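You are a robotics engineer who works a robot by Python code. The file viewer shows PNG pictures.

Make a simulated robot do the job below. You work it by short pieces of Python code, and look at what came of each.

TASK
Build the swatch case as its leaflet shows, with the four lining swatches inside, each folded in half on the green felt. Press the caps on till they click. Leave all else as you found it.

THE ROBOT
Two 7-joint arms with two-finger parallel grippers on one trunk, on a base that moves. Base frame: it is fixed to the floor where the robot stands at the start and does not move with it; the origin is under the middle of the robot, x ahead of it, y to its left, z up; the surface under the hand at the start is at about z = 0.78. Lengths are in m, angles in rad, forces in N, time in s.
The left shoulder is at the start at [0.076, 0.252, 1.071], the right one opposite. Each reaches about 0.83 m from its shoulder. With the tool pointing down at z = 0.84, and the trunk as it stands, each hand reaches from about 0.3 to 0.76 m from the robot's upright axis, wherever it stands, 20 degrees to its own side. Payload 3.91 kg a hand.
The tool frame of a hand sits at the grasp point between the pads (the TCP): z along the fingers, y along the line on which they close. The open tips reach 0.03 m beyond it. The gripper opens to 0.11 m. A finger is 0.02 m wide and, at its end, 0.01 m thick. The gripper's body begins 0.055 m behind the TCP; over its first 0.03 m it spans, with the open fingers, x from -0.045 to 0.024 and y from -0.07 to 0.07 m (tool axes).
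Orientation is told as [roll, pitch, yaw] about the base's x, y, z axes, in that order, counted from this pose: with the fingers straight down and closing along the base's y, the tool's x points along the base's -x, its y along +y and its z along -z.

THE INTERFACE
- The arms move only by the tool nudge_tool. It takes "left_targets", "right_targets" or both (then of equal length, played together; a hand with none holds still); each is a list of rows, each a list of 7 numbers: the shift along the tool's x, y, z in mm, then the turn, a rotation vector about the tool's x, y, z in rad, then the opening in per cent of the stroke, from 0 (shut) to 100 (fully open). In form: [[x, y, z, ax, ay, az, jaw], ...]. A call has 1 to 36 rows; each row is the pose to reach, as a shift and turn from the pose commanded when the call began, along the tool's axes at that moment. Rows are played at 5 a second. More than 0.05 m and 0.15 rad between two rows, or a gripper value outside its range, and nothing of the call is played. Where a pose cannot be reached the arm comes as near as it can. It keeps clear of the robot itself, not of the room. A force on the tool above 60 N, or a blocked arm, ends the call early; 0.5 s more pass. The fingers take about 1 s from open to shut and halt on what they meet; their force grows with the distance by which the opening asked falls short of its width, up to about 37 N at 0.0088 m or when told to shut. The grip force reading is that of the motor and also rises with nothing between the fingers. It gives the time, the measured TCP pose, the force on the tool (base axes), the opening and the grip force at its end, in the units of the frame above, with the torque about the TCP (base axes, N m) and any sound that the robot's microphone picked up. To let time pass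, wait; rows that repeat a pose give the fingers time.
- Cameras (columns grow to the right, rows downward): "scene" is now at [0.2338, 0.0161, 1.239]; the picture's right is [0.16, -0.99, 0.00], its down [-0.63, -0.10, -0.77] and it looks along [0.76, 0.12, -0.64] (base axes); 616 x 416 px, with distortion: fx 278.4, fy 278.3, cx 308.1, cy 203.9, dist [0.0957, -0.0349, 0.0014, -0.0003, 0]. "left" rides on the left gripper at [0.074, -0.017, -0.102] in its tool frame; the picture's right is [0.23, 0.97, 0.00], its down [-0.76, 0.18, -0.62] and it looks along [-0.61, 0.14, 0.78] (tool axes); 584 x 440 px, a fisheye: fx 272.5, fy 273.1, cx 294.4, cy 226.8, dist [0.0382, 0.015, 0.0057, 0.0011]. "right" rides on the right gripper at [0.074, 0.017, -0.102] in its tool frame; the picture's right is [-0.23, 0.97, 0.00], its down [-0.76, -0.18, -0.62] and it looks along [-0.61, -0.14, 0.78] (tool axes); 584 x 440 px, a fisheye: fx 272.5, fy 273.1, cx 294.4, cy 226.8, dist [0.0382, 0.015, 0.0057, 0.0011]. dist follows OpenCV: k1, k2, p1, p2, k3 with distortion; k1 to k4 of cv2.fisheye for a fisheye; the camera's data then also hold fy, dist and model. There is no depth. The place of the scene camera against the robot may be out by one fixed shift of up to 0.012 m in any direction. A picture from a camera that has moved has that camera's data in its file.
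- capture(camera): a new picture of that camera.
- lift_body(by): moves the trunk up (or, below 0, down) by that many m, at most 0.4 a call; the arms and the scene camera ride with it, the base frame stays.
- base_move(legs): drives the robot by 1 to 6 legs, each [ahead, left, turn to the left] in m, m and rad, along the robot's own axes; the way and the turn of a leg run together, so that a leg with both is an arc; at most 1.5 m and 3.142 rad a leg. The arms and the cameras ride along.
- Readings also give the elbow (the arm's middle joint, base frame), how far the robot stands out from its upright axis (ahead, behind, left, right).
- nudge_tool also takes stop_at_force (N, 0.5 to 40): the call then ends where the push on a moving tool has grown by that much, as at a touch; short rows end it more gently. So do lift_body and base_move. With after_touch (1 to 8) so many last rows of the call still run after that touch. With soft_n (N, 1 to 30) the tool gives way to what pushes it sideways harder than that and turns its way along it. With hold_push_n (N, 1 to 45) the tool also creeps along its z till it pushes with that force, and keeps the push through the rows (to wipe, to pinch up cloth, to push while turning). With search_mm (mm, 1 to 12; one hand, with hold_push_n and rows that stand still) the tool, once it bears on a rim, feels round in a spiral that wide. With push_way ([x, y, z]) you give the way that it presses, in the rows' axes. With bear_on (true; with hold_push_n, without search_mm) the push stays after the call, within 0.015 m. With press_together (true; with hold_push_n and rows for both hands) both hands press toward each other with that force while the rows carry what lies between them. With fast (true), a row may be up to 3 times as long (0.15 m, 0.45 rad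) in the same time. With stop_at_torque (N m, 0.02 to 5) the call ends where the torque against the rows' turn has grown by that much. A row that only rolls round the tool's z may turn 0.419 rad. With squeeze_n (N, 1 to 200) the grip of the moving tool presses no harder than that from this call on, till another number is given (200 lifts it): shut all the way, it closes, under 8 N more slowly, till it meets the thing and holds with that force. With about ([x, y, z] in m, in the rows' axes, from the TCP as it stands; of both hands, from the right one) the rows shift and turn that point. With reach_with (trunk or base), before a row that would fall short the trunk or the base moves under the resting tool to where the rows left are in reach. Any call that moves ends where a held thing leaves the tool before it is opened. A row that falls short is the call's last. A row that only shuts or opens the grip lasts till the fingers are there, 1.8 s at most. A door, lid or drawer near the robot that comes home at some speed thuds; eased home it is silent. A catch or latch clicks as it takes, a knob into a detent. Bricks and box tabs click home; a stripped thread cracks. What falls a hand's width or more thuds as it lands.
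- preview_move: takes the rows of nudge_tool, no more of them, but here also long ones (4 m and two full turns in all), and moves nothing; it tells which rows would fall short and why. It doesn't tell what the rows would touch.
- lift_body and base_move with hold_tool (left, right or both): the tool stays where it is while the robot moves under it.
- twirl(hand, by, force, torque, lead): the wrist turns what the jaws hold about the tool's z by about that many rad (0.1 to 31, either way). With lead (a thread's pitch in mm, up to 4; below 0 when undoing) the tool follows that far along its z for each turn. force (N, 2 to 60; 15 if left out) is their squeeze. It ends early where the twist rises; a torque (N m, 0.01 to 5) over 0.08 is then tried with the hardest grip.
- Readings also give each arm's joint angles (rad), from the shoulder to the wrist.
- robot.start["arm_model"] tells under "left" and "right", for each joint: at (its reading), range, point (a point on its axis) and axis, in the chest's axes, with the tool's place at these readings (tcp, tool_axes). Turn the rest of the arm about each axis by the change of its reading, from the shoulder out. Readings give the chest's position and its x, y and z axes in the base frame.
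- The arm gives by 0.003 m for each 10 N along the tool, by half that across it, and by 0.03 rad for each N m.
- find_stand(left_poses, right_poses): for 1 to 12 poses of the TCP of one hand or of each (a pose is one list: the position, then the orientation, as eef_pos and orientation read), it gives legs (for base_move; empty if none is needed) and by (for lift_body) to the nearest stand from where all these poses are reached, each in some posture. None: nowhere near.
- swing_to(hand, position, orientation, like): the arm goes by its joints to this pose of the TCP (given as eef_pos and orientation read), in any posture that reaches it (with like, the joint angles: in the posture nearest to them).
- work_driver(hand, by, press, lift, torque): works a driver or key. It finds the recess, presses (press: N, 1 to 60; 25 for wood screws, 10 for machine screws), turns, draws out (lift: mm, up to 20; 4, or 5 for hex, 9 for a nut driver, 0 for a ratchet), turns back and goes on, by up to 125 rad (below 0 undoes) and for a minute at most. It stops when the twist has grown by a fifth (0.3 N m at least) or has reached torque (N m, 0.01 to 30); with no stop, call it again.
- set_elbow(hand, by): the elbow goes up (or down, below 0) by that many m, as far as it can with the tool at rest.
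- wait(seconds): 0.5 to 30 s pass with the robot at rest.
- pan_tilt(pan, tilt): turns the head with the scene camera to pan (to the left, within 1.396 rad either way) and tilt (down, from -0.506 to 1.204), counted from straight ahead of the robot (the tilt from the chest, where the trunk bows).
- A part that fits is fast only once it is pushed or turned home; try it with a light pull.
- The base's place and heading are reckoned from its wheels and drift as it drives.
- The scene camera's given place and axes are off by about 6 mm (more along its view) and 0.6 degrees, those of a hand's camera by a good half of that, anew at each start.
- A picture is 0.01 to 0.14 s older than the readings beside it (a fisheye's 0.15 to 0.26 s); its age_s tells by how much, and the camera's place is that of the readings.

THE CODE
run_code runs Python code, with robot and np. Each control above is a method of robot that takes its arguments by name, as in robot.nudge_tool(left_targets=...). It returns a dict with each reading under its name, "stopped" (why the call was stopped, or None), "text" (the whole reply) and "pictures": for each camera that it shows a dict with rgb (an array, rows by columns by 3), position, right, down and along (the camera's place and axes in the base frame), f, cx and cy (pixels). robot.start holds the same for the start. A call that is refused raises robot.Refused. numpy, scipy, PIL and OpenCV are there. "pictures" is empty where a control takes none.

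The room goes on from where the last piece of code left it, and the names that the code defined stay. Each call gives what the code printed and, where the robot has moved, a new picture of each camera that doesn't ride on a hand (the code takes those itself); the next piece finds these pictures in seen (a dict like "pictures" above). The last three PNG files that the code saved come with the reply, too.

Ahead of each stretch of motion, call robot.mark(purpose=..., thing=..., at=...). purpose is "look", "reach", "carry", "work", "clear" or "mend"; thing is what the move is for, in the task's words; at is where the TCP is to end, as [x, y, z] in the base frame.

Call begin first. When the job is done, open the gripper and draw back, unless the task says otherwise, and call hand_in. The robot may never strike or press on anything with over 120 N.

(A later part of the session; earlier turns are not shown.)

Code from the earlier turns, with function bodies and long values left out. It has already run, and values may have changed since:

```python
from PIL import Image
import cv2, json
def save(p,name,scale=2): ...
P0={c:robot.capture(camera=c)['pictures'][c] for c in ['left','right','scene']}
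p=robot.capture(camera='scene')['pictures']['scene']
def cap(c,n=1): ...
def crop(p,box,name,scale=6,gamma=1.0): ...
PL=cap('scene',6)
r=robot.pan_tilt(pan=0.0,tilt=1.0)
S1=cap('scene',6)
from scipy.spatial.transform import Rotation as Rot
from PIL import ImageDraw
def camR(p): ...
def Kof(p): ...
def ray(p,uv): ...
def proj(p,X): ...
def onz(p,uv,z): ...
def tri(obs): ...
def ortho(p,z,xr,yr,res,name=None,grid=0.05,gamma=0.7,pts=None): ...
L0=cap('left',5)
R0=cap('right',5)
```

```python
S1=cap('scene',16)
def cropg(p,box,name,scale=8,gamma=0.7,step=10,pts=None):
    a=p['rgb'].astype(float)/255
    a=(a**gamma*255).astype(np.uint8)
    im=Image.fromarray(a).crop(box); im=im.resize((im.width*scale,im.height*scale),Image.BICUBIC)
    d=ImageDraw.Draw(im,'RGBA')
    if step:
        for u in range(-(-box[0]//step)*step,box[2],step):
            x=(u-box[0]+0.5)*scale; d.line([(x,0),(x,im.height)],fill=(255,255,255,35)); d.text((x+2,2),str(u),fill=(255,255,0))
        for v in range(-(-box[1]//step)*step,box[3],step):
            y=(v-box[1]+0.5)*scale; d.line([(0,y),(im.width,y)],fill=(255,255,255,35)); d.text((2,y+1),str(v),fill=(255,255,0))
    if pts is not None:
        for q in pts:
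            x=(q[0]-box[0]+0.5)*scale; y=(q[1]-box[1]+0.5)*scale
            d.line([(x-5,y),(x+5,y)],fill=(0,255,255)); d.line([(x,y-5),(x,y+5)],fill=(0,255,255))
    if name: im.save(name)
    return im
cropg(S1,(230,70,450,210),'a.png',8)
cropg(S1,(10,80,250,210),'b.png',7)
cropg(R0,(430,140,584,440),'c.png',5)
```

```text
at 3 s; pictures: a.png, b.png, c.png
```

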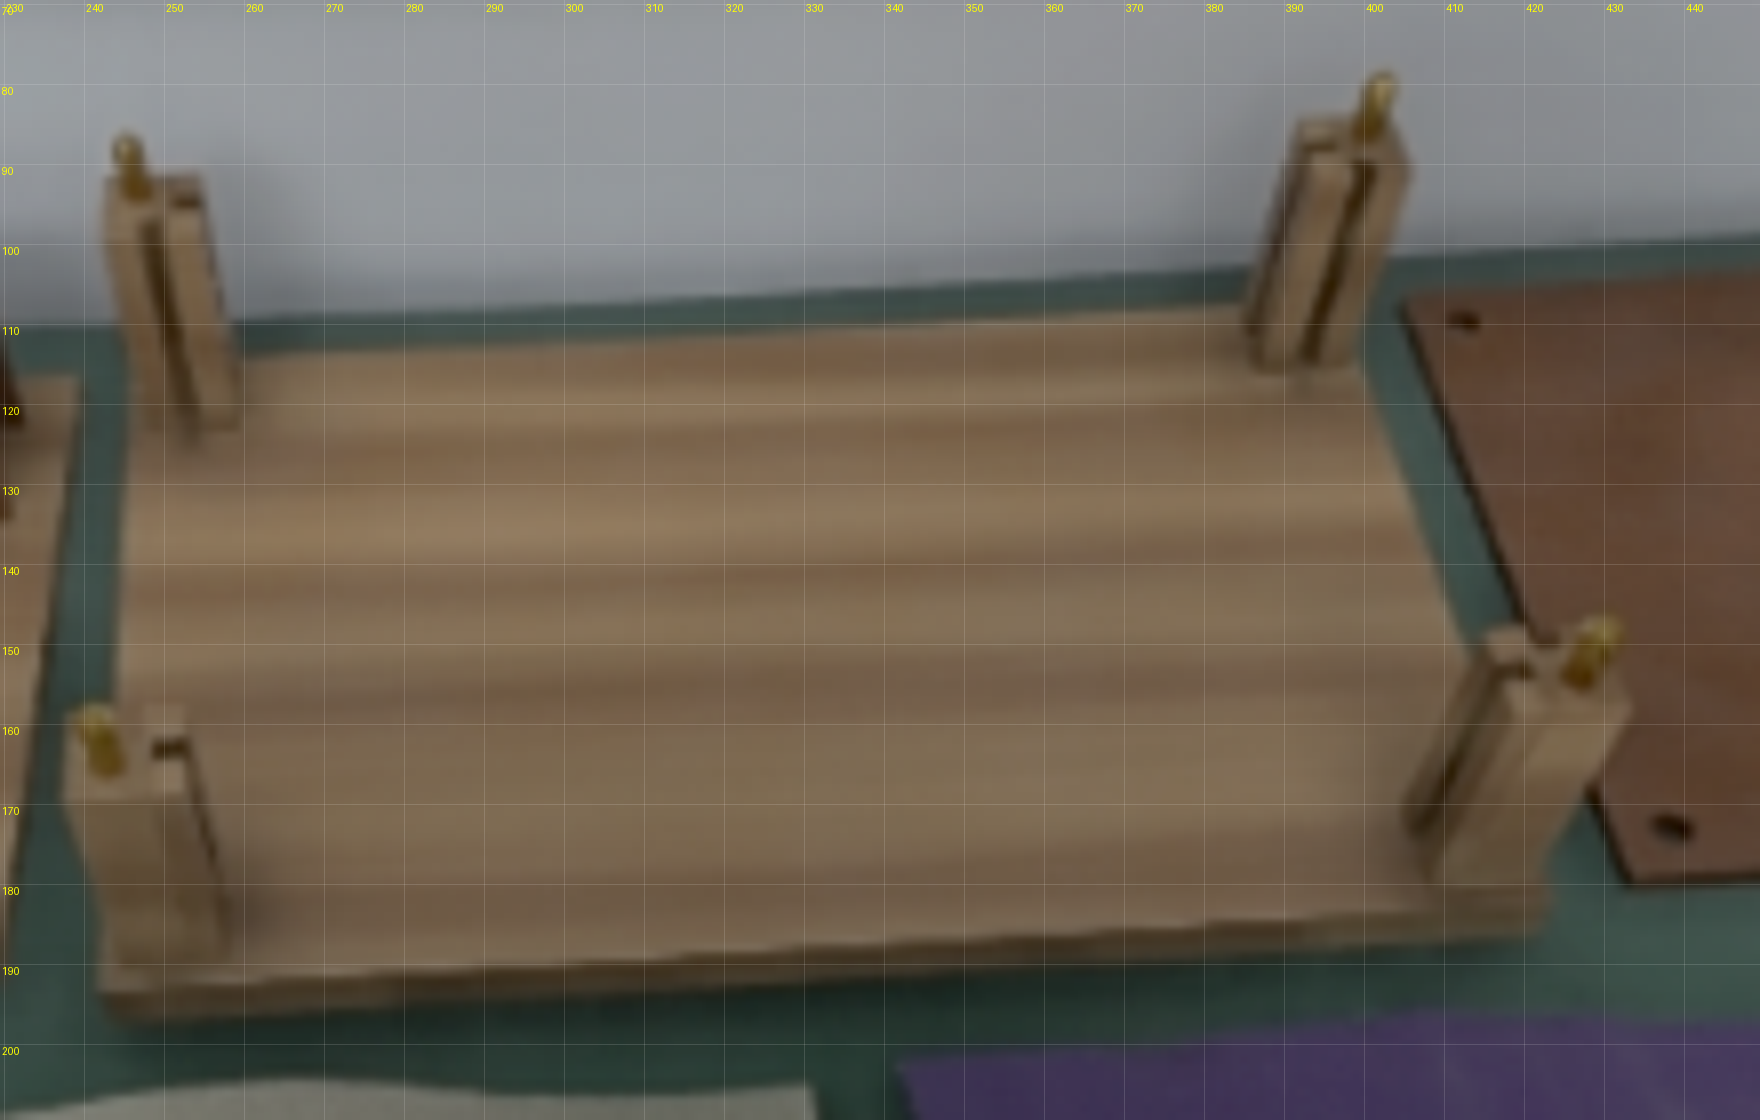

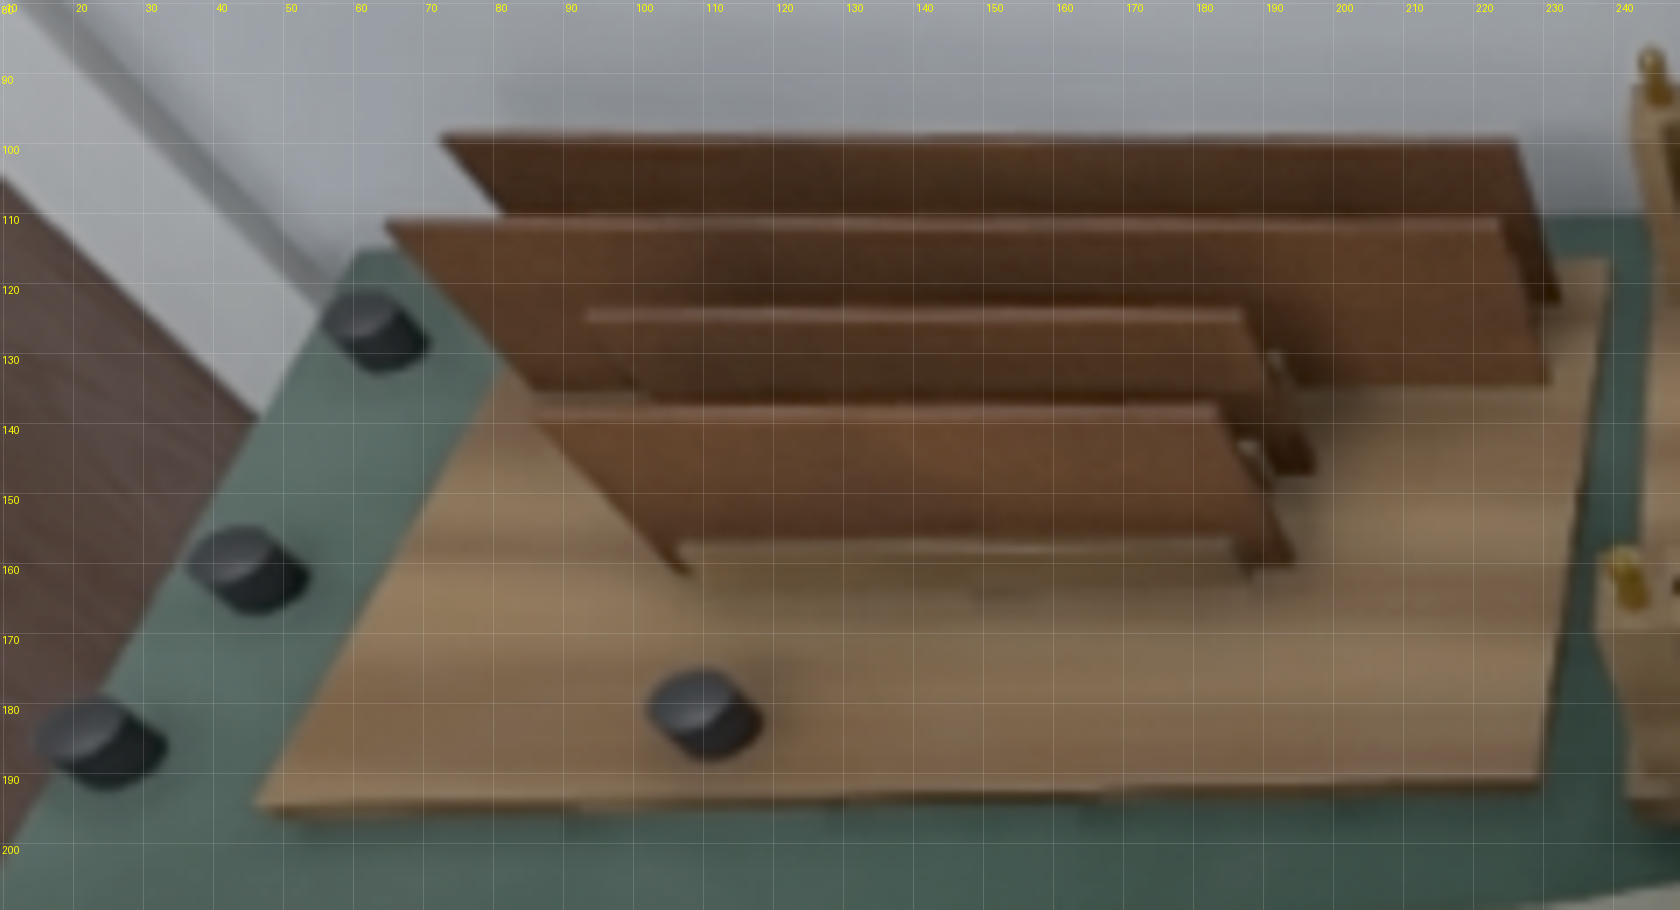

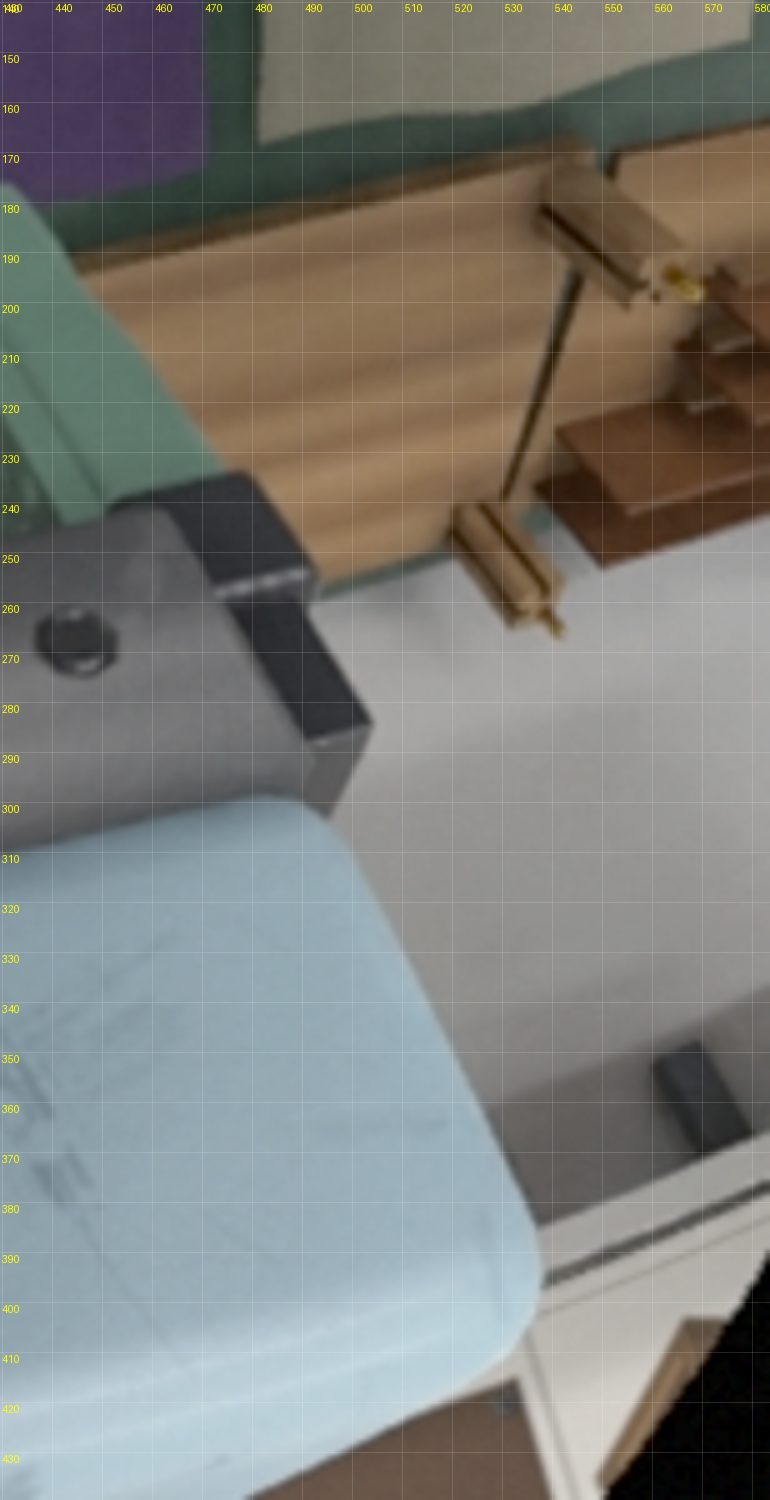

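```python
S0=P0['scene']
cropg(S0,(220,60,460,240),'a.png',7)
cropg(L0,(0,150,140,340),'b.png',7)
cropg(R0,(0,0,584,440),'c.png',3,step=20)
```

```text
at 3 s; pictures: a.png, b.png, c.png
```

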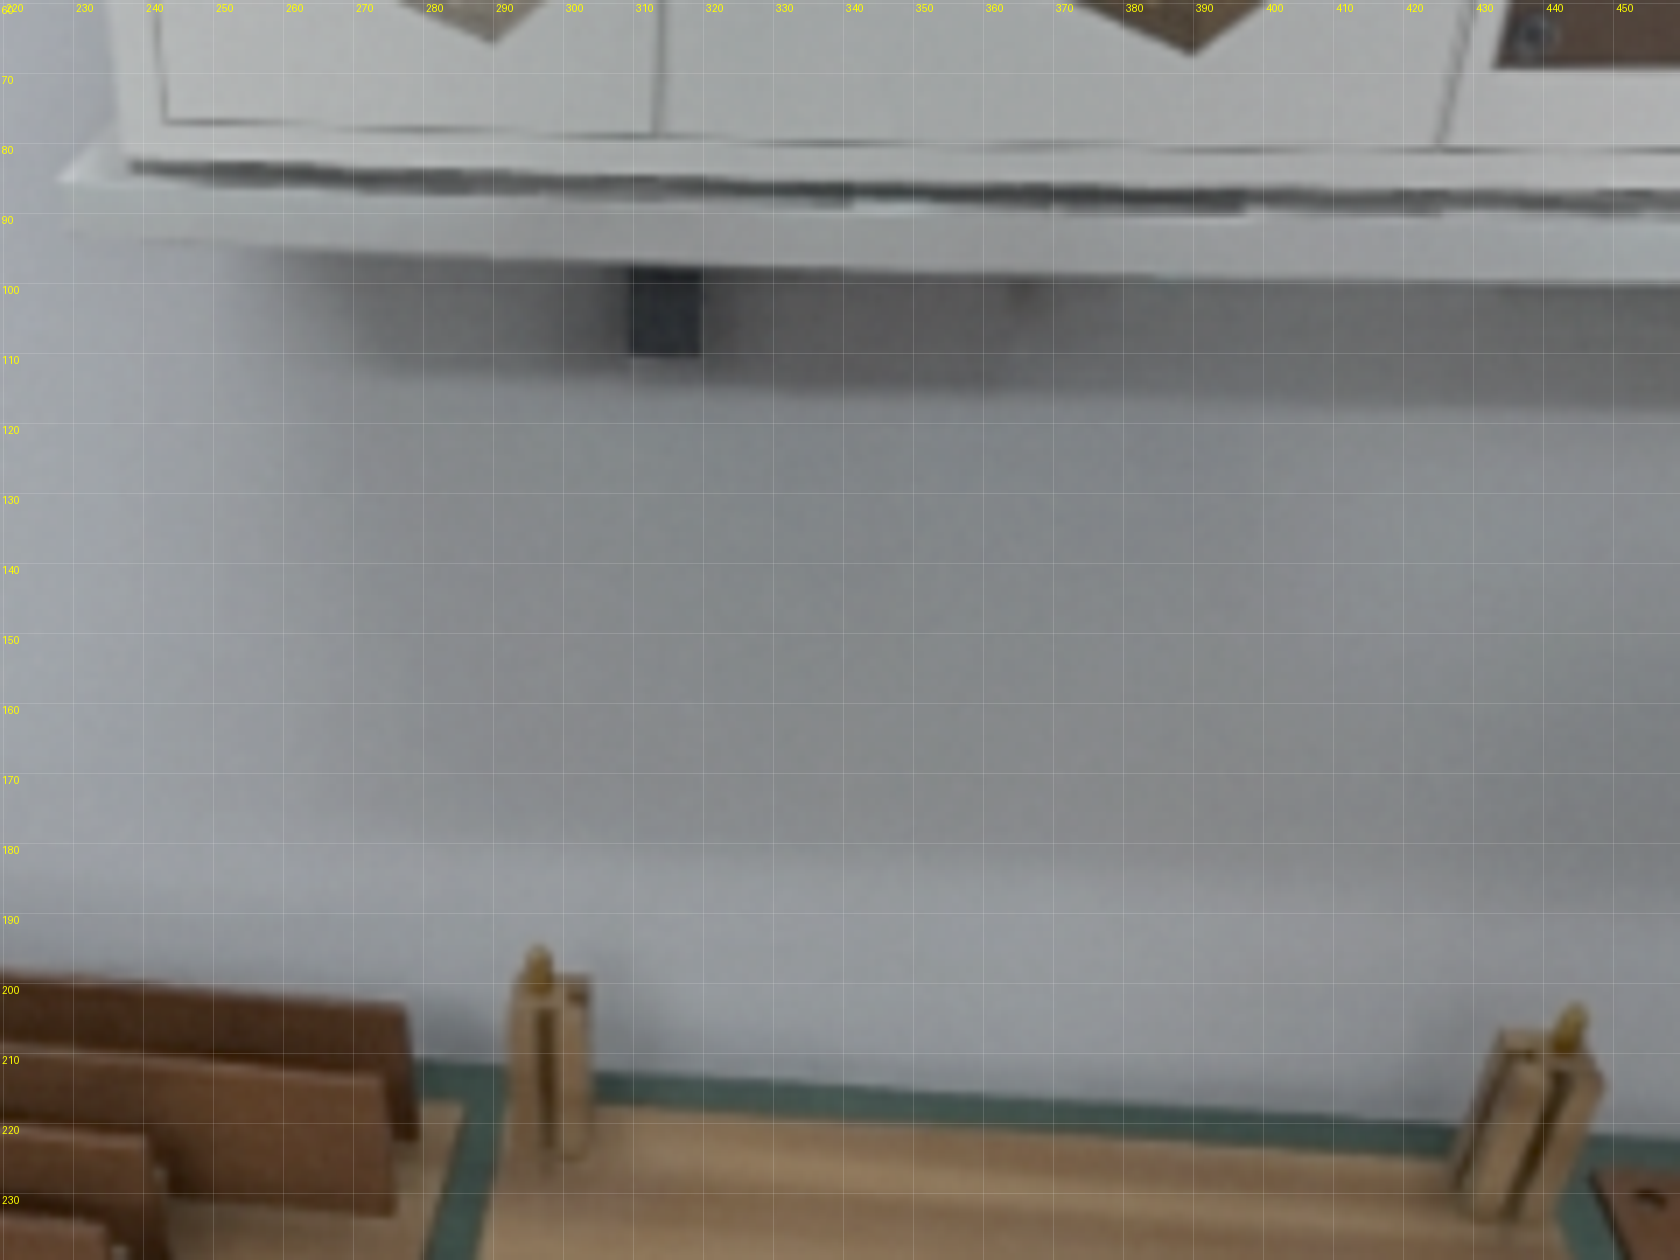

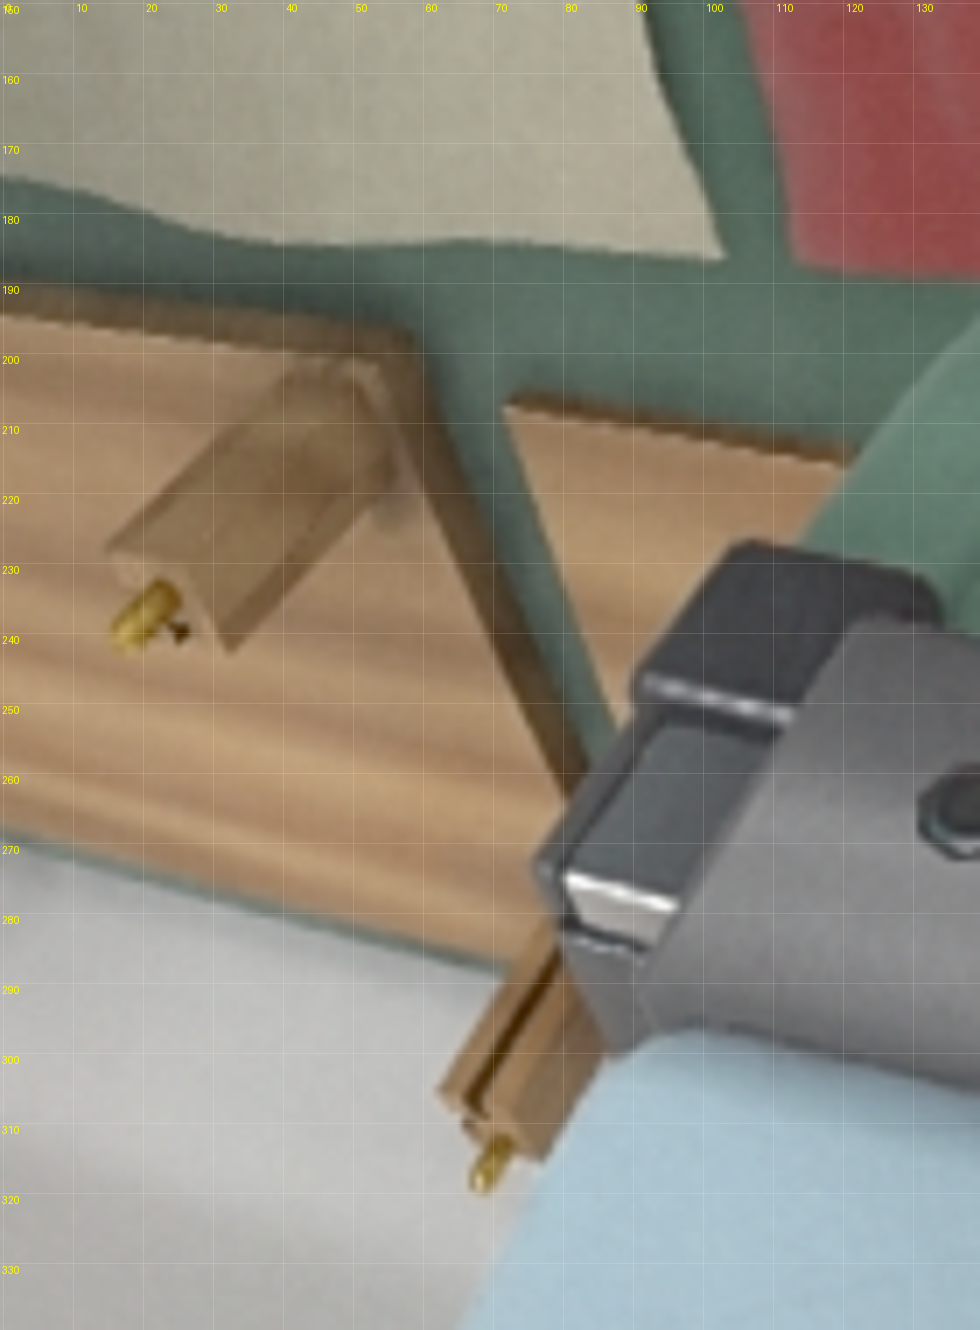

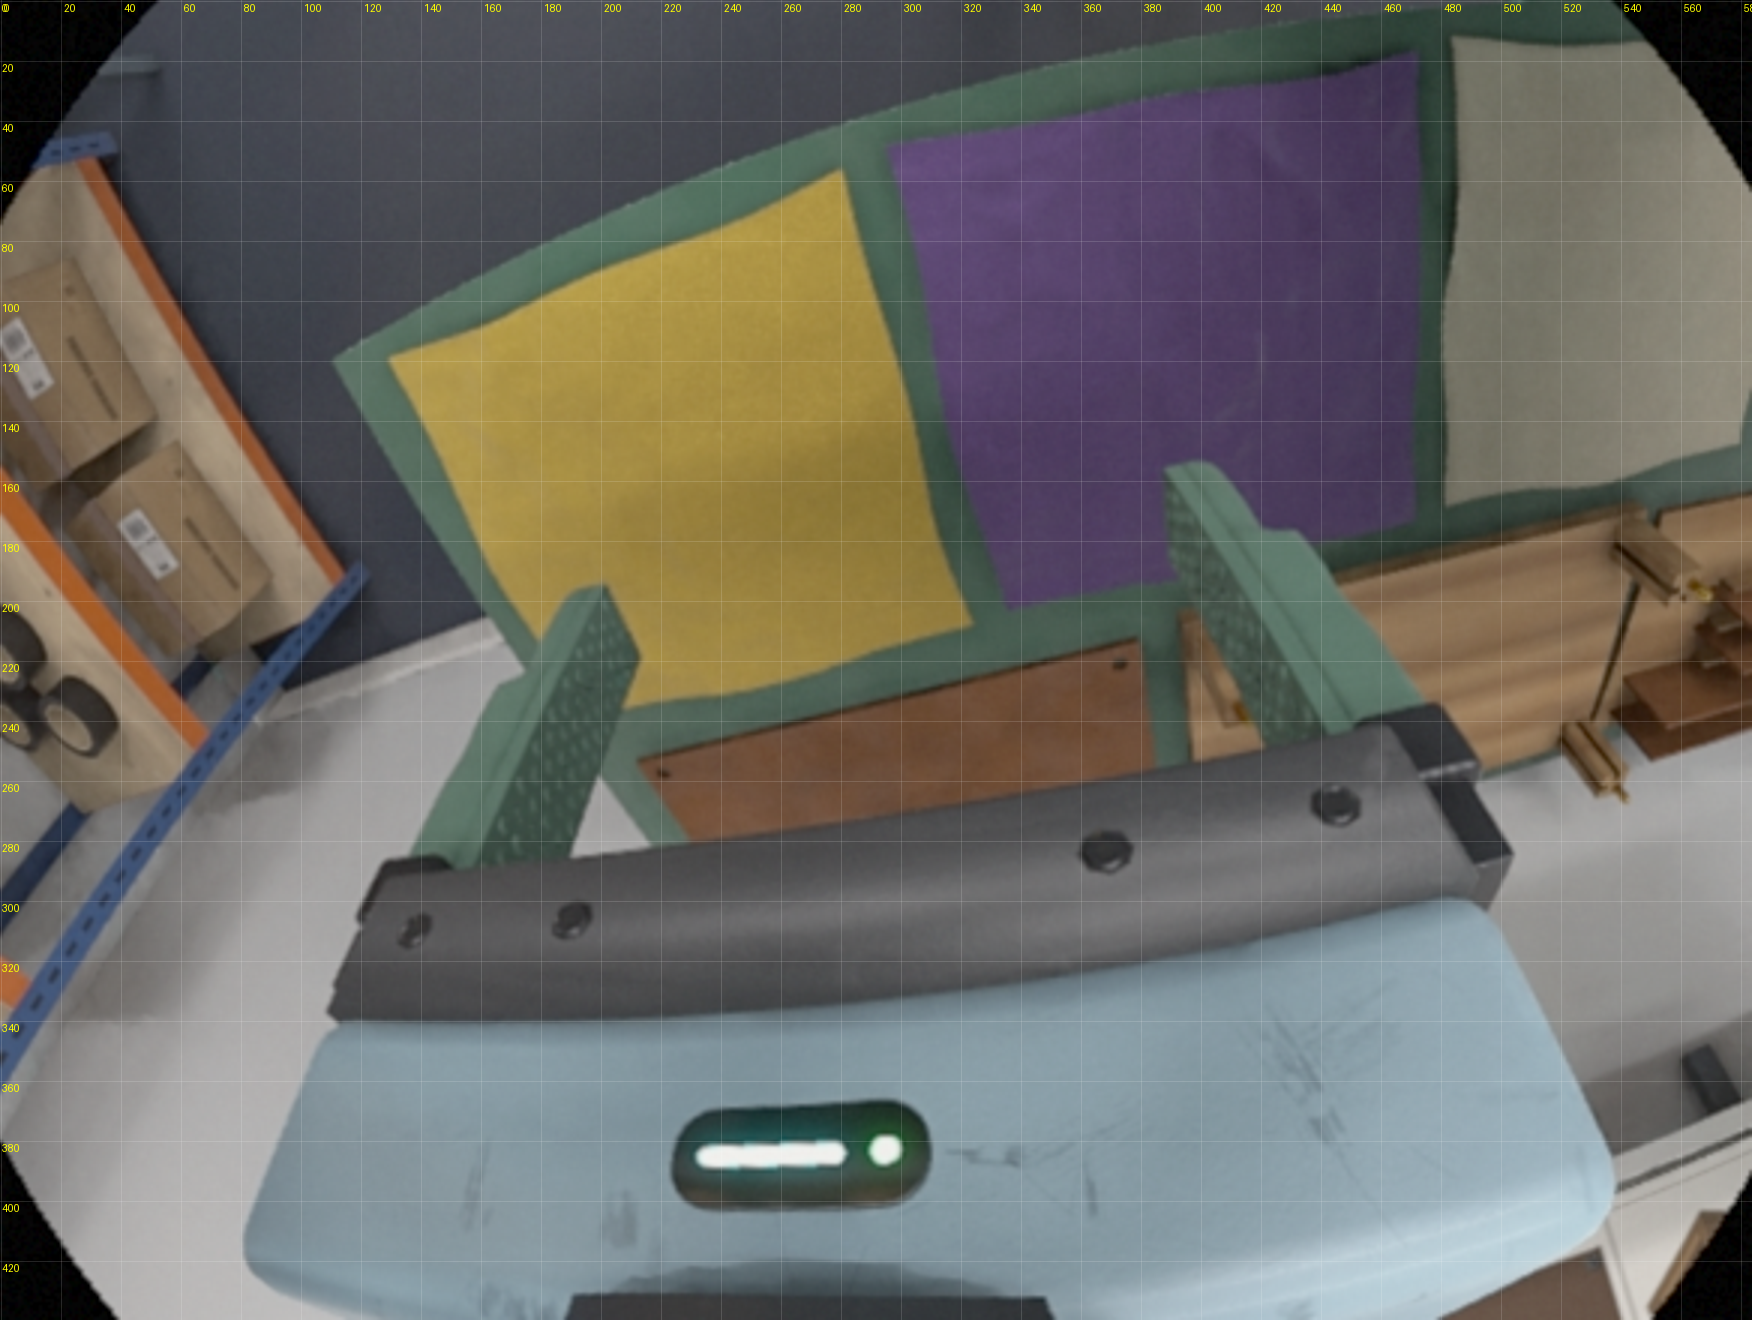

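```python
np.set_printoptions(precision=4,suppress=True,linewidth=150)
print('pinNL',tri([(L0,(17.8,240)),(R0,(567.8,197.8))]), tri([(L0,(17.8,240)),(R0,(567.8,197.8)),(S1,(241.2,159.8))]))
print('pinFL',tri([(L0,(68.3,318.5)),(R0,(541,265.8))]), tri([(L0,(68.3,318.5)),(R0,(541,265.8)),(S1,(245.3,88))]))
print('beige FL',tri([(L0,(103.3,186.6)),(R0,(579.6,147.3))]),tri([(L0,(103.3,186.6)),(R0,(579.6,147.3)),(S1,(189,212.6))]))
print('rack NR',tri([(L0,(71.3,207.7)),(R0,(553.3,170.2))]))
print('bracket',tri([(S0,(314.5,110.5)),(R0,(564.5,349.8))]))
print('leaflet corner',tri([(S0,(433,69.3)),(R0,(533,415.3))]))
print('leaflet c2',tri([(S0,(289.7,65.8)),(R0,(566.5,403.2))]))
# floor/wall line
print('wall-floor',onz(R0,[(90,240),(165,213),(90,232),(163,205)],0.0))
print('table corner',onz(R0,[(110,120)],0.78))
print('table far edge',onz(S1,[(61,115),(260,109.3),(380,103),(563,91)],0.78))
print('panel tops',tri([(S1,(225.8,99.3)),(R0,(550,253))]),tri([(S1,(223.6,111.3)),(R0,(555,242))]))
print('panel bottoms',tri([(S1,(232.3,123)),(R0,(536.3,237.3))]),tri([(S1,(231,134.5)),(R0,(540.5,225.7))]))
```

```text
pinNL (array([0.5386, 0.1101, 0.8595]), [array([ 0.3, -1.6]), array([0.4, 1.1])]) (array([0.5365, 0.111 , 0.8581]), [array([ 0.8, -3.3]), array([ 0.6, -0.4]), array([ 0.3, -2.9])])
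pinFL (array([0.7204, 0.1244, 0.8587]), [array([ 0.3, -1.8]), array([0.6, 1.3])]) (array([0.7202, 0.1247, 0.8585]), [array([ 0.5, -1.9]), array([0.7, 1.1]), array([ 0.2, -0.3])])
beige FL (array([0.4905, 0.2132, 0.7743]), [array([ 0.2, -1.4]), array([0.2, 0.9])]) (array([0.487 , 0.2146, 0.7731]), [array([ 1.1, -3.9]), array([ 0.7, -1. ]), array([ 0.9, -3.9])])
rack NR (array([0.5346, 0.148 , 0.7776]), [array([ 0.3, -2.3]), array([0.5, 1.6])])
bracket (array([0.7654, 0.0909, 1.0304]), [array([-0.1,  0.2]), array([0. , 0.2])])
leaflet corner (array([ 0.676 , -0.0839,  1.128 ]), [array([-0.9,  2.1]), array([0.2, 1.9])])
leaflet c2 (array([0.9238, 0.1634, 1.0894]), [array([  3.5, -10.7]), array([ -0., -10.])])
wall-floor [[ 0.9447 -1.8999  0.    ]
 [ 0.8909 -1.2035  0.    ]
 [ 0.8855 -1.8452  0.    ]
 [ 0.8397 -1.1879  0.    ]]
table corner [[ 0.2803 -0.6176  0.78  ]]
table far edge [[ 0.7239  0.5353  0.78  ]
 [ 0.7539  0.1105  0.78  ]
 [ 0.7746 -0.1703  0.78  ]
 [ 0.8034 -0.5918  0.78  ]]
panel tops (array([0.7181, 0.1707, 0.8314]), [array([-0.1,  0.5]), array([-0. ,  0.4])]) (array([0.684 , 0.1705, 0.8301]), [array([-0.1,  0. ]), array([-0.1,  0. ])])
panel bottoms (array([0.7173, 0.1711, 0.7733]), [array([-0.2, -0.7]), array([-0.2, -0.6])]) (array([0.6801, 0.1687, 0.7739]), [array([-0.1, -0.7]), array([-0.2, -0.6])])
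at 3 s; pictures: none, as the robot has not moved
```

```python
R_DOWN=np.diag([-1.,1,-1])
def toolR(o): return Rot.from_euler('xyz',o).as_matrix()@R_DOWN
st=robot.start
for h,p in (('right',R0),('left',L0)):
    Rt=toolR(st[h+'_orientation']); t=np.array(st[h+'_eef_pos'])
    print(h,Rt.T@(p['position']-t), Rt.T@p['right'],Rt.T@p['down'],Rt.T@p['along'])
Rt=toolR(st['right_orientation']); t=np.array(st['right_eef_pos'])
def toolplane(p,uv,Rt,t,axis,val):
    d=ray(p,uv)@Rt; o=Rt.T@(p['position']-t); s=(val-o[axis])/d[:,axis]; return o+d*s[:,None]
print('tips z=.03',toolplane(R0,[(202,195),(213,218),(189,198),(388,156),(403,154)],Rt,t,2,0.03))
print('gray body z=-.055',toolplane(R0,[(125,293),(463,241)],Rt,t,2,-0.055))
print('gray body x=.024',toolplane(R0,[(125,293),(463,241),(109,337),(492,292)],Rt,t,0,0.024))
print('blue x=.024',toolplane(R0,[(108,343),(495,303),(81,415),(538,392)],Rt,t,0,0.024))
print('blue x=.03',toolplane(R0,[(108,343),(495,303),(81,415),(538,392)],Rt,t,0,0.03))
print('door bottom',onz(L0,[(346,167),(400,178),(465,190)],0.0))
cropg(L0,(300,0,584,300),'a.png',4,step=20)
ortho(R0,0.0,(0.4,1.2),(-2.2,-0.8),0.001,'b.png',grid=0.1)
ortho(L0,0.0,(0.2,1.2),(0.6,2.0),0.001,'c.png',grid=0.1)
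```

```text
right [ 0.0739  0.0169 -0.102 ] [-0.2254  0.9743  0.0007] [-0.7623 -0.1759 -0.6229] [-0.6068 -0.141   0.7823]
left [ 0.0738 -0.0168 -0.102 ] [ 0.2283  0.9736 -0.0002] [-0.7609  0.1783 -0.6239] [-0.6074  0.1426  0.7815]
tips z=.03 [[ 0.007  -0.0544  0.03  ]
 [-0.0103 -0.0545  0.03  ]
 [ 0.0071 -0.0633  0.03  ]
 [ 0.0075  0.053   0.03  ]
 [ 0.0073  0.0616  0.03  ]]
gray body z=-.055 [[ 0.0231 -0.0516 -0.055 ]
 [ 0.023   0.0501 -0.055 ]]
gray body x=.024 [[ 0.024  -0.0504 -0.0558]
 [ 0.024   0.0495 -0.0559]
 [ 0.024  -0.0483 -0.0722]
 [ 0.024   0.0491 -0.0725]]
blue x=.024 [[ 0.024  -0.0477 -0.0742]
 [ 0.024   0.0484 -0.0753]
 [ 0.024  -0.047  -0.0948]
 [ 0.024   0.0482 -0.0951]]
blue x=.03 [[ 0.03   -0.0399 -0.0775]
 [ 0.03    0.0446 -0.0785]
 [ 0.03   -0.0393 -0.0957]
 [ 0.03    0.0444 -0.0959]]
door bottom [[0.7237 0.7545 0.    ]
 [0.707  1.0129 0.    ]
 [0.6651 1.384  0.    ]]
at 3 s; pictures: a.png, b.png, c.png
```

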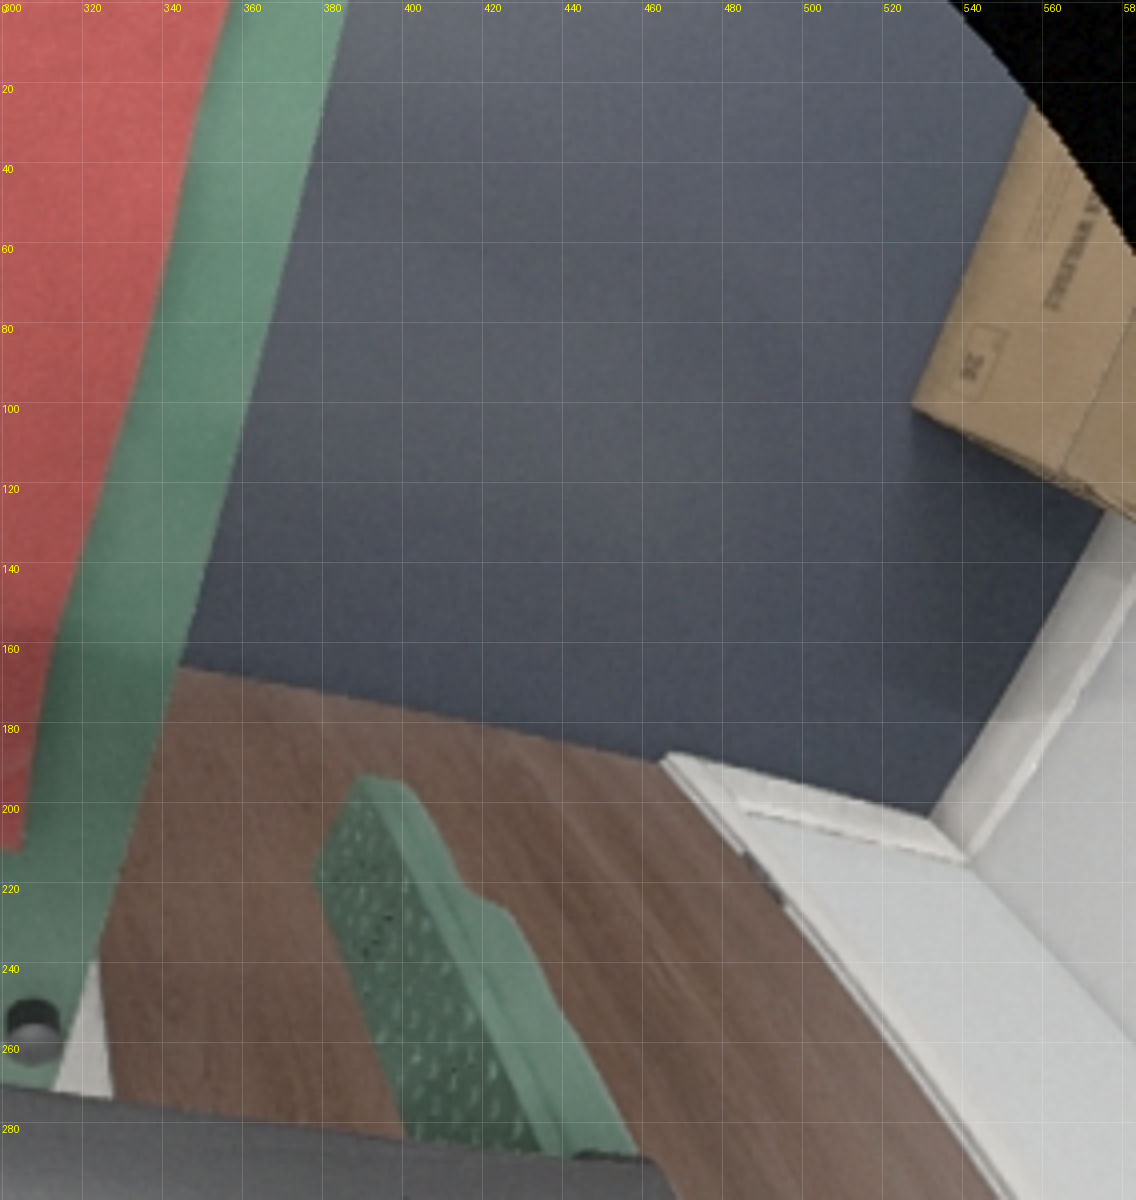

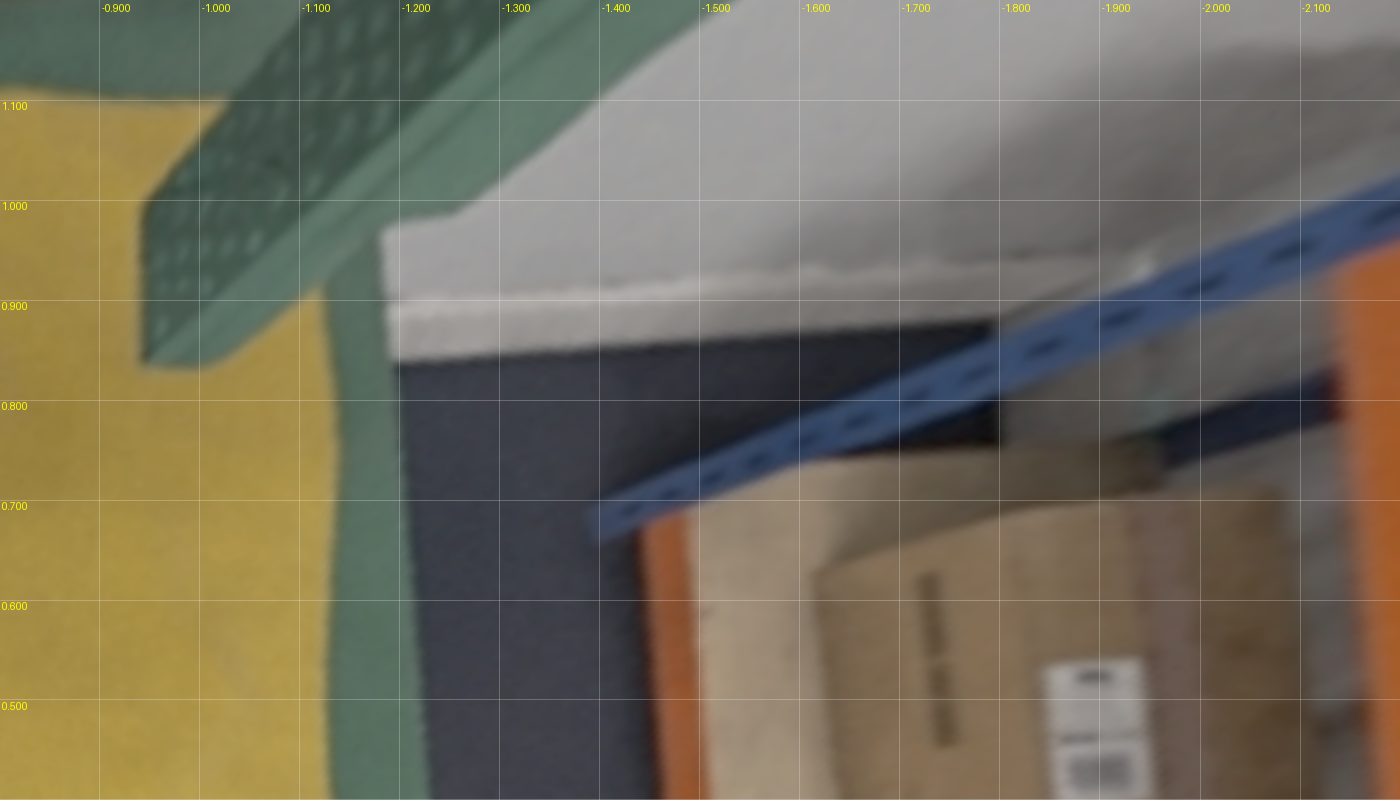

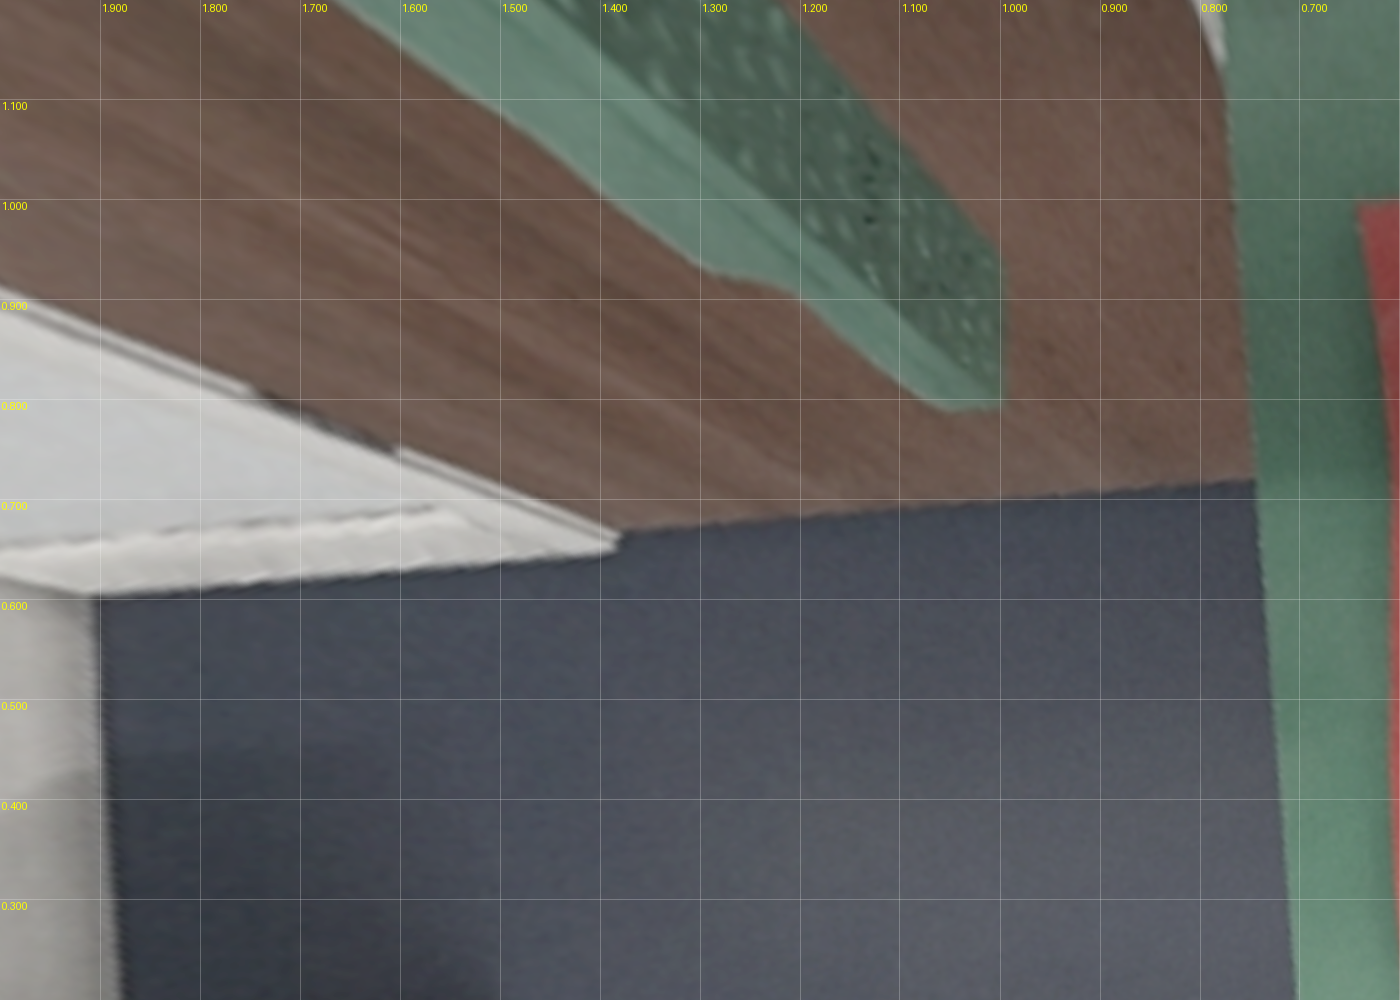

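```python
print('leaflet c2',tri([(S0,(389.7,67.5)),(R0,(566.5,403.2))]))
# shelf front edge: planes through the camera
def plane_of(p,uvs):
    d=ray(p,uvs); n=np.linalg.svd(d)[2][-1]; return n,n@p['position']
def line_from(pl1,pl2,ys):
    out=[]
    for y in ys:
        A=np.array([pl1[0],pl2[0],[0,1,0]]); out.append(np.linalg.solve(A,[pl1[1],pl2[1],y]))
    return np.array(out)
a=plane_of(S0,[(260,95.3),(310,97.5),(380,99),(455,100.3)])
b=plane_of(R0,[(538,385),(560,376),(583,366)])
print(line_from(a,b,[0.2,0,-0.2]))
for z in (1.09,1.10,1.11): print(z,onz(S0,[(228,85)],z),onz(S0,[(229,93),(310,97.5),(455,100.3)],z-0.015))
AM=robot.start['arm_model']
def fk(h,q,chestp,chestR):
    m=AM[h]; Rr=np.eye(3); t=np.zeros(3); pts=[]
    for i in range(7):
        a=np.array(m['axis'][i]); a=a/np.linalg.norm(a); p=np.array(m['point'][i])
        pts.append(Rr@p+t)
        Ri=Rot.from_rotvec(a*(q[i]-m['at'][i])).as_matrix()
        t=t+Rr@(p-Ri@p); Rr=Rr@Ri
    tcp=Rr@np.array(m['tcp'])+t; Rt=Rr@np.array(m['tool_axes']).T
    C=np.array(chestR).T
    return C@tcp+chestp, C@Rt, np.array([C@p+chestp for p in pts])
for h in ('left','right'):
    print(h,*fk(h,st[h+'_joint angles'],np.array(st['chest position']),st['chest axes']),sep='\n')
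```

```text
leaflet c2 (array([ 0.6751, -0.0265,  1.1296]), [array([-0.7,  1.8]), array([0.3, 1.6])])
[[ 0.6603  0.2     1.0888]
 [ 0.679   0.      1.0869]
 [ 0.6977 -0.2     1.0851]]
1.09 [[0.6966 0.2272 1.09  ]] [[ 0.7028  0.231   1.075 ]
 [ 0.707   0.0906  1.075 ]
 [ 0.7231 -0.1406  1.075 ]]
1.1 [[0.6655 0.2131 1.1   ]] [[ 0.6742  0.2179  1.085 ]
 [ 0.6781  0.0861  1.085 ]
 [ 0.6932 -0.131   1.085 ]]
1.11 [[0.6344 0.1989 1.11  ]] [[ 0.6456  0.2048  1.095 ]
 [ 0.6493  0.0815  1.095 ]
 [ 0.6634 -0.1215  1.095 ]]
left
[0.3616 0.4424 0.9466]
[[-1.     -0.0074 -0.0059]
 [-0.0074  1.     -0.0027]
 [ 0.0059 -0.0026 -1.    ]]
[[0.0754 0.1821 1.0713]
 [0.0754 0.2521 1.0713]
 [0.0698 0.3503 1.0887]
 [0.0863 0.5803 1.1329]
 [0.1853 0.5533 1.1383]
 [0.3627 0.4429 1.1366]
 [0.3624 0.4428 1.0815]]
right
[ 0.3358 -0.3358  1.0544]
[[-1.      0.0005 -0.0034]
 [ 0.0005  1.      0.0003]
 [ 0.0034  0.0004 -1.    ]]
[[ 0.0754 -0.1819  1.0713]
 [ 0.0754 -0.2519  1.0713]
 [ 0.0794 -0.3432  1.1116]
 [ 0.1157 -0.5499  1.2171]
 [ 0.1988 -0.4928  1.2372]
 [ 0.3365 -0.3358  1.2444]
 [ 0.3363 -0.3359  1.1893]]
at 3 s; pictures: none, as the robot has not moved
```

```python
from scipy.interpolate import PchipInterpolator
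from scipy.spatial.transform import Slerp
ST=dict(r)   # last readings
def upd(r):
    global ST
    ST=dict(ST); ST.update({k:v for k,v in r.items() if k!='pictures'}); return r
def pose(h): return np.array(ST[h+'_eef_pos']),toolR(ST[h+'_orientation'])
def Rz(a): return Rot.from_euler('z',a).as_matrix()
def ori(yaw,lean=0.,side=0.,head=0.):
    # lean>0: the hand leans toward the robot (fingers point ahead); side>0: hand leans to the right (fingers point left)
    return Rz(head)@Rot.from_euler('y',-lean).as_matrix()@Rot.from_euler('x',side).as_matrix()@Rz(yaw)@R_DOWN
def rpy(Rt): return Rot.from_matrix(Rt@R_DOWN.T).as_euler('xyz')
def row(p0,R0_,p,Rt,jaw):
    return [*(R0_.T@(np.array(p)-p0)*1000),*Rot.from_matrix(R0_.T@Rt).as_rotvec(),float(np.clip(jaw/0.11*100,0,100))]
def prev(h,poses):
    p0,R0_=pose(h)
    rows=[[float(x) for x in row(p0,R0_,p,Rt,0.05)] for p,Rt in poses]
    return robot.preview_move(**{h+'_targets':rows})
for back in (0.10,):
  for h,lat in (('left',0.238),('right',0.038),('left',-0.034),('right',-0.234)):
    ps=[((0.48+back,lat,0.86),ori(-np.pi/2)),((0.48+back,lat,0.80),ori(-np.pi/2)),((0.38+back,lat,0.88),ori(-np.pi/2,0.25)),((0.27+back,lat,0.81),ori(-np.pi/2,0.5))]
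    print(back,h,lat,prev(h,ps)['text'])
```

```text
0.1 left 0.238 left hand would fall short: row 4 (row 4: joint 4 at its end (1 is at the shoulder); short by 0.037 m and 0.07 rad; the last pose is in reach with the trunk moved by 0.05 m; with reach_with the robot looks for a place from which the rows are in reach)
0.1 right 0.038 right hand would fall short: row 1, 2, 3, 4 (row 1: joint 2 at its end (1 is at the shoulder); short by 0.208 m and 0.681 rad; the last pose is in reach with the trunk moved by -0.05 m; with reach_with the robot looks for a place from which the rows are in reach)
0.1 left -0.034 every row is in reach
0.1 right -0.234 right hand would fall short: row 4 (row 4: joint 4 at its end (1 is at the shoulder); short by 0.037 m and 0.07 rad; the last pose is in reach with the trunk moved by 0.05 m; with reach_with the robot looks for a place from which the rows are in reach)
at 3 s; pictures: scene
```

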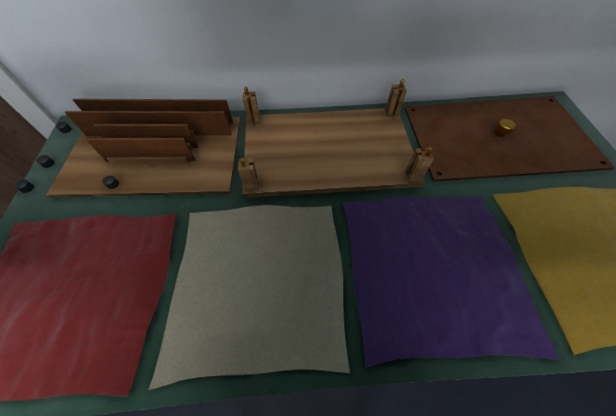

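```python
from scipy.optimize import least_squares
CP=np.array(st['chest position']); CR=st['chest axes']
def ik(h,p,Rt,q0,elbz=None,w=0.02,CP=CP,CR=CR):
    lo=np.array(AM[h]['range'])[:,0]+0.02; hi=np.array(AM[h]['range'])[:,1]-0.02
    def f(q):
        t,Rr,pts=fk(h,q,CP,CR)
        e=[*(t-p)*10,*Rot.from_matrix(Rr.T@Rt).as_rotvec()*2]
        if elbz is not None: e.append((pts[3][2]-elbz)*1.0)
        e+=list(w*0.1*(q-q0))
        return np.array(e)
    s=least_squares(f,np.clip(q0,lo+1e-3,hi-1e-3),bounds=(lo,hi))
    t,Rr,pts=fk(h,s.x,CP,CR)
    return s.x,np.linalg.norm(t-p),pts[3]
rng=np.random.default_rng(0)
def branches(h,p,Rt,elbz,n=25):
    out=[]
    for i in range(n):
        q0=rng.uniform(*np.array(AM[h]['range']).T)
        q,e,el=ik(h,np.array(p),Rt,q0,elbz,w=0.001)
        if e<1e-3 and not any(np.abs(q-o[0]).max()<0.15 for o in out): out.append((q,el))
    return out
for h,lat,yaw in (('left',0.238,-1),('right',0.038,-1),('right',0.038,1)):
    for ez in (1.0,):
        print(h,lat,yaw,ez)
        for q,el in branches(h,(0.62,lat,0.85),ori(yaw*np.pi/2),ez): print('   ',q.round(2),el.round(3))
```

```text
left 0.238 -1 1.0
    [ 1.84  0.56 -1.18  1.3  -1.87  1.73  2.24] [0.364 0.405 1.   ]
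    [-1.13  2.55  1.67  1.3  -1.67  1.58  2.27] [0.366 0.414 1.041]
    [ 1.84  0.56 -1.18  1.3   1.28 -1.73 -0.9 ] [0.364 0.405 1.   ]
    [-1.13  2.55  1.67  1.3   1.47 -1.58 -0.87] [0.366 0.414 1.041]
right 0.038 -1 1.0
    [ 1.85 -0.19 -1.    0.75 -2.22  1.76 -0.77] [ 0.39  -0.164  1.   ]
    [ 1.85 -0.19 -1.    0.75  0.92 -1.76  2.37] [ 0.39  -0.164  1.   ]
right 0.038 1 1.0
    [ 1.85 -0.19 -1.    0.75  0.92 -1.76 -0.77] [ 0.39  -0.163  1.   ]
    [ 1.85 -0.19 -1.    0.75 -2.22  1.76  2.37] [ 0.39  -0.163  1.   ]
at 3 s; pictures: none, as the robot has not moved
```

```python
TH=0.0764
def T2B(u,v,z=None):
    x=u*np.cos(TH)-v*np.sin(TH); y=u*np.sin(TH)+v*np.cos(TH)
    return np.array([x,y]) if z is None else np.array([x,y,z])
def B2T(p):
    p=np.array(p,float); return p@Rz(TH)
def leg_to(x,y,hd):
    x0,y0,h0=ST['robot x, y, heading']; dth=hd-h0
    d=Rz(-h0)[:2,:2]@np.array([x-x0,y-y0])
    if abs(dth)>1e-6:
        V=np.array([[np.sin(dth),-(1-np.cos(dth))],[1-np.cos(dth),np.sin(dth)]])/dth
        d=np.linalg.solve(V,d)
    return [float(d[0]),float(d[1]),float(dth)]
def brief(r):
    keys=['clock','stopped']+[h+k for h in ('left','right') for k in ('_eef_pos','_orientation','_ft_force','_ft_torque','_gripper_width','_grip_force','_joint angles')]+['robot x, y, heading','chest position']
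    known=set(robot.start.keys())
    for l in r['text'].split('\n'):
        k=l.split(':')[0]
        if k in keys or k not in known: print(l)
    if r.get('stopped'): print('STOPPED',r['stopped'])
xy=T2B(-0.13,-0.088)
robot.mark(purpose="reach",thing="lining swatches",at=[0.24,0.37,0.946])
r=upd(robot.base_move(legs=[leg_to(xy[0],xy[1],TH)])); brief(r)
S2=cap('scene',8); L2=cap('left',4); R2=cap('right',4)
save(S2,'a.png',3); save(L2,'b.png'); save(R2,'c.png')
```

```text
clock: 5.0
left_eef_pos: [0.2057, 0.3707, 0.9464]
left_orientation: [-0.003, 0.006, 0.084]
left_ft_force: [-0.3, 0.1, 0.3]
left_ft_torque: [-0.03, -0.04, 0.01]
left_gripper_width: 0.11
left_grip_force: 0.1
left_joint angles: [0.867, 1.756, -0.206, 2.176, 1.785, -1.566, 0.564]
right_eef_pos: [0.2394, -0.4071, 1.0537]
right_orientation: [0.002, 0.005, 0.075]
right_ft_force: [-0.1, -0.3, 0.0]
right_ft_torque: [0.04, -0.01, 0.0]
right_gripper_width: 0.11
right_grip_force: 0.0
right_joint angles: [0.452, 1.988, 0.545, 2.274, -0.976, 1.607, -2.29]
robot x, y, heading: [-0.1233, -0.0984, 0.074]
chest position: [-0.0627, -0.0934, 1.0818]
at 5 s; pictures: scene, a.png, b.png, c.png
```

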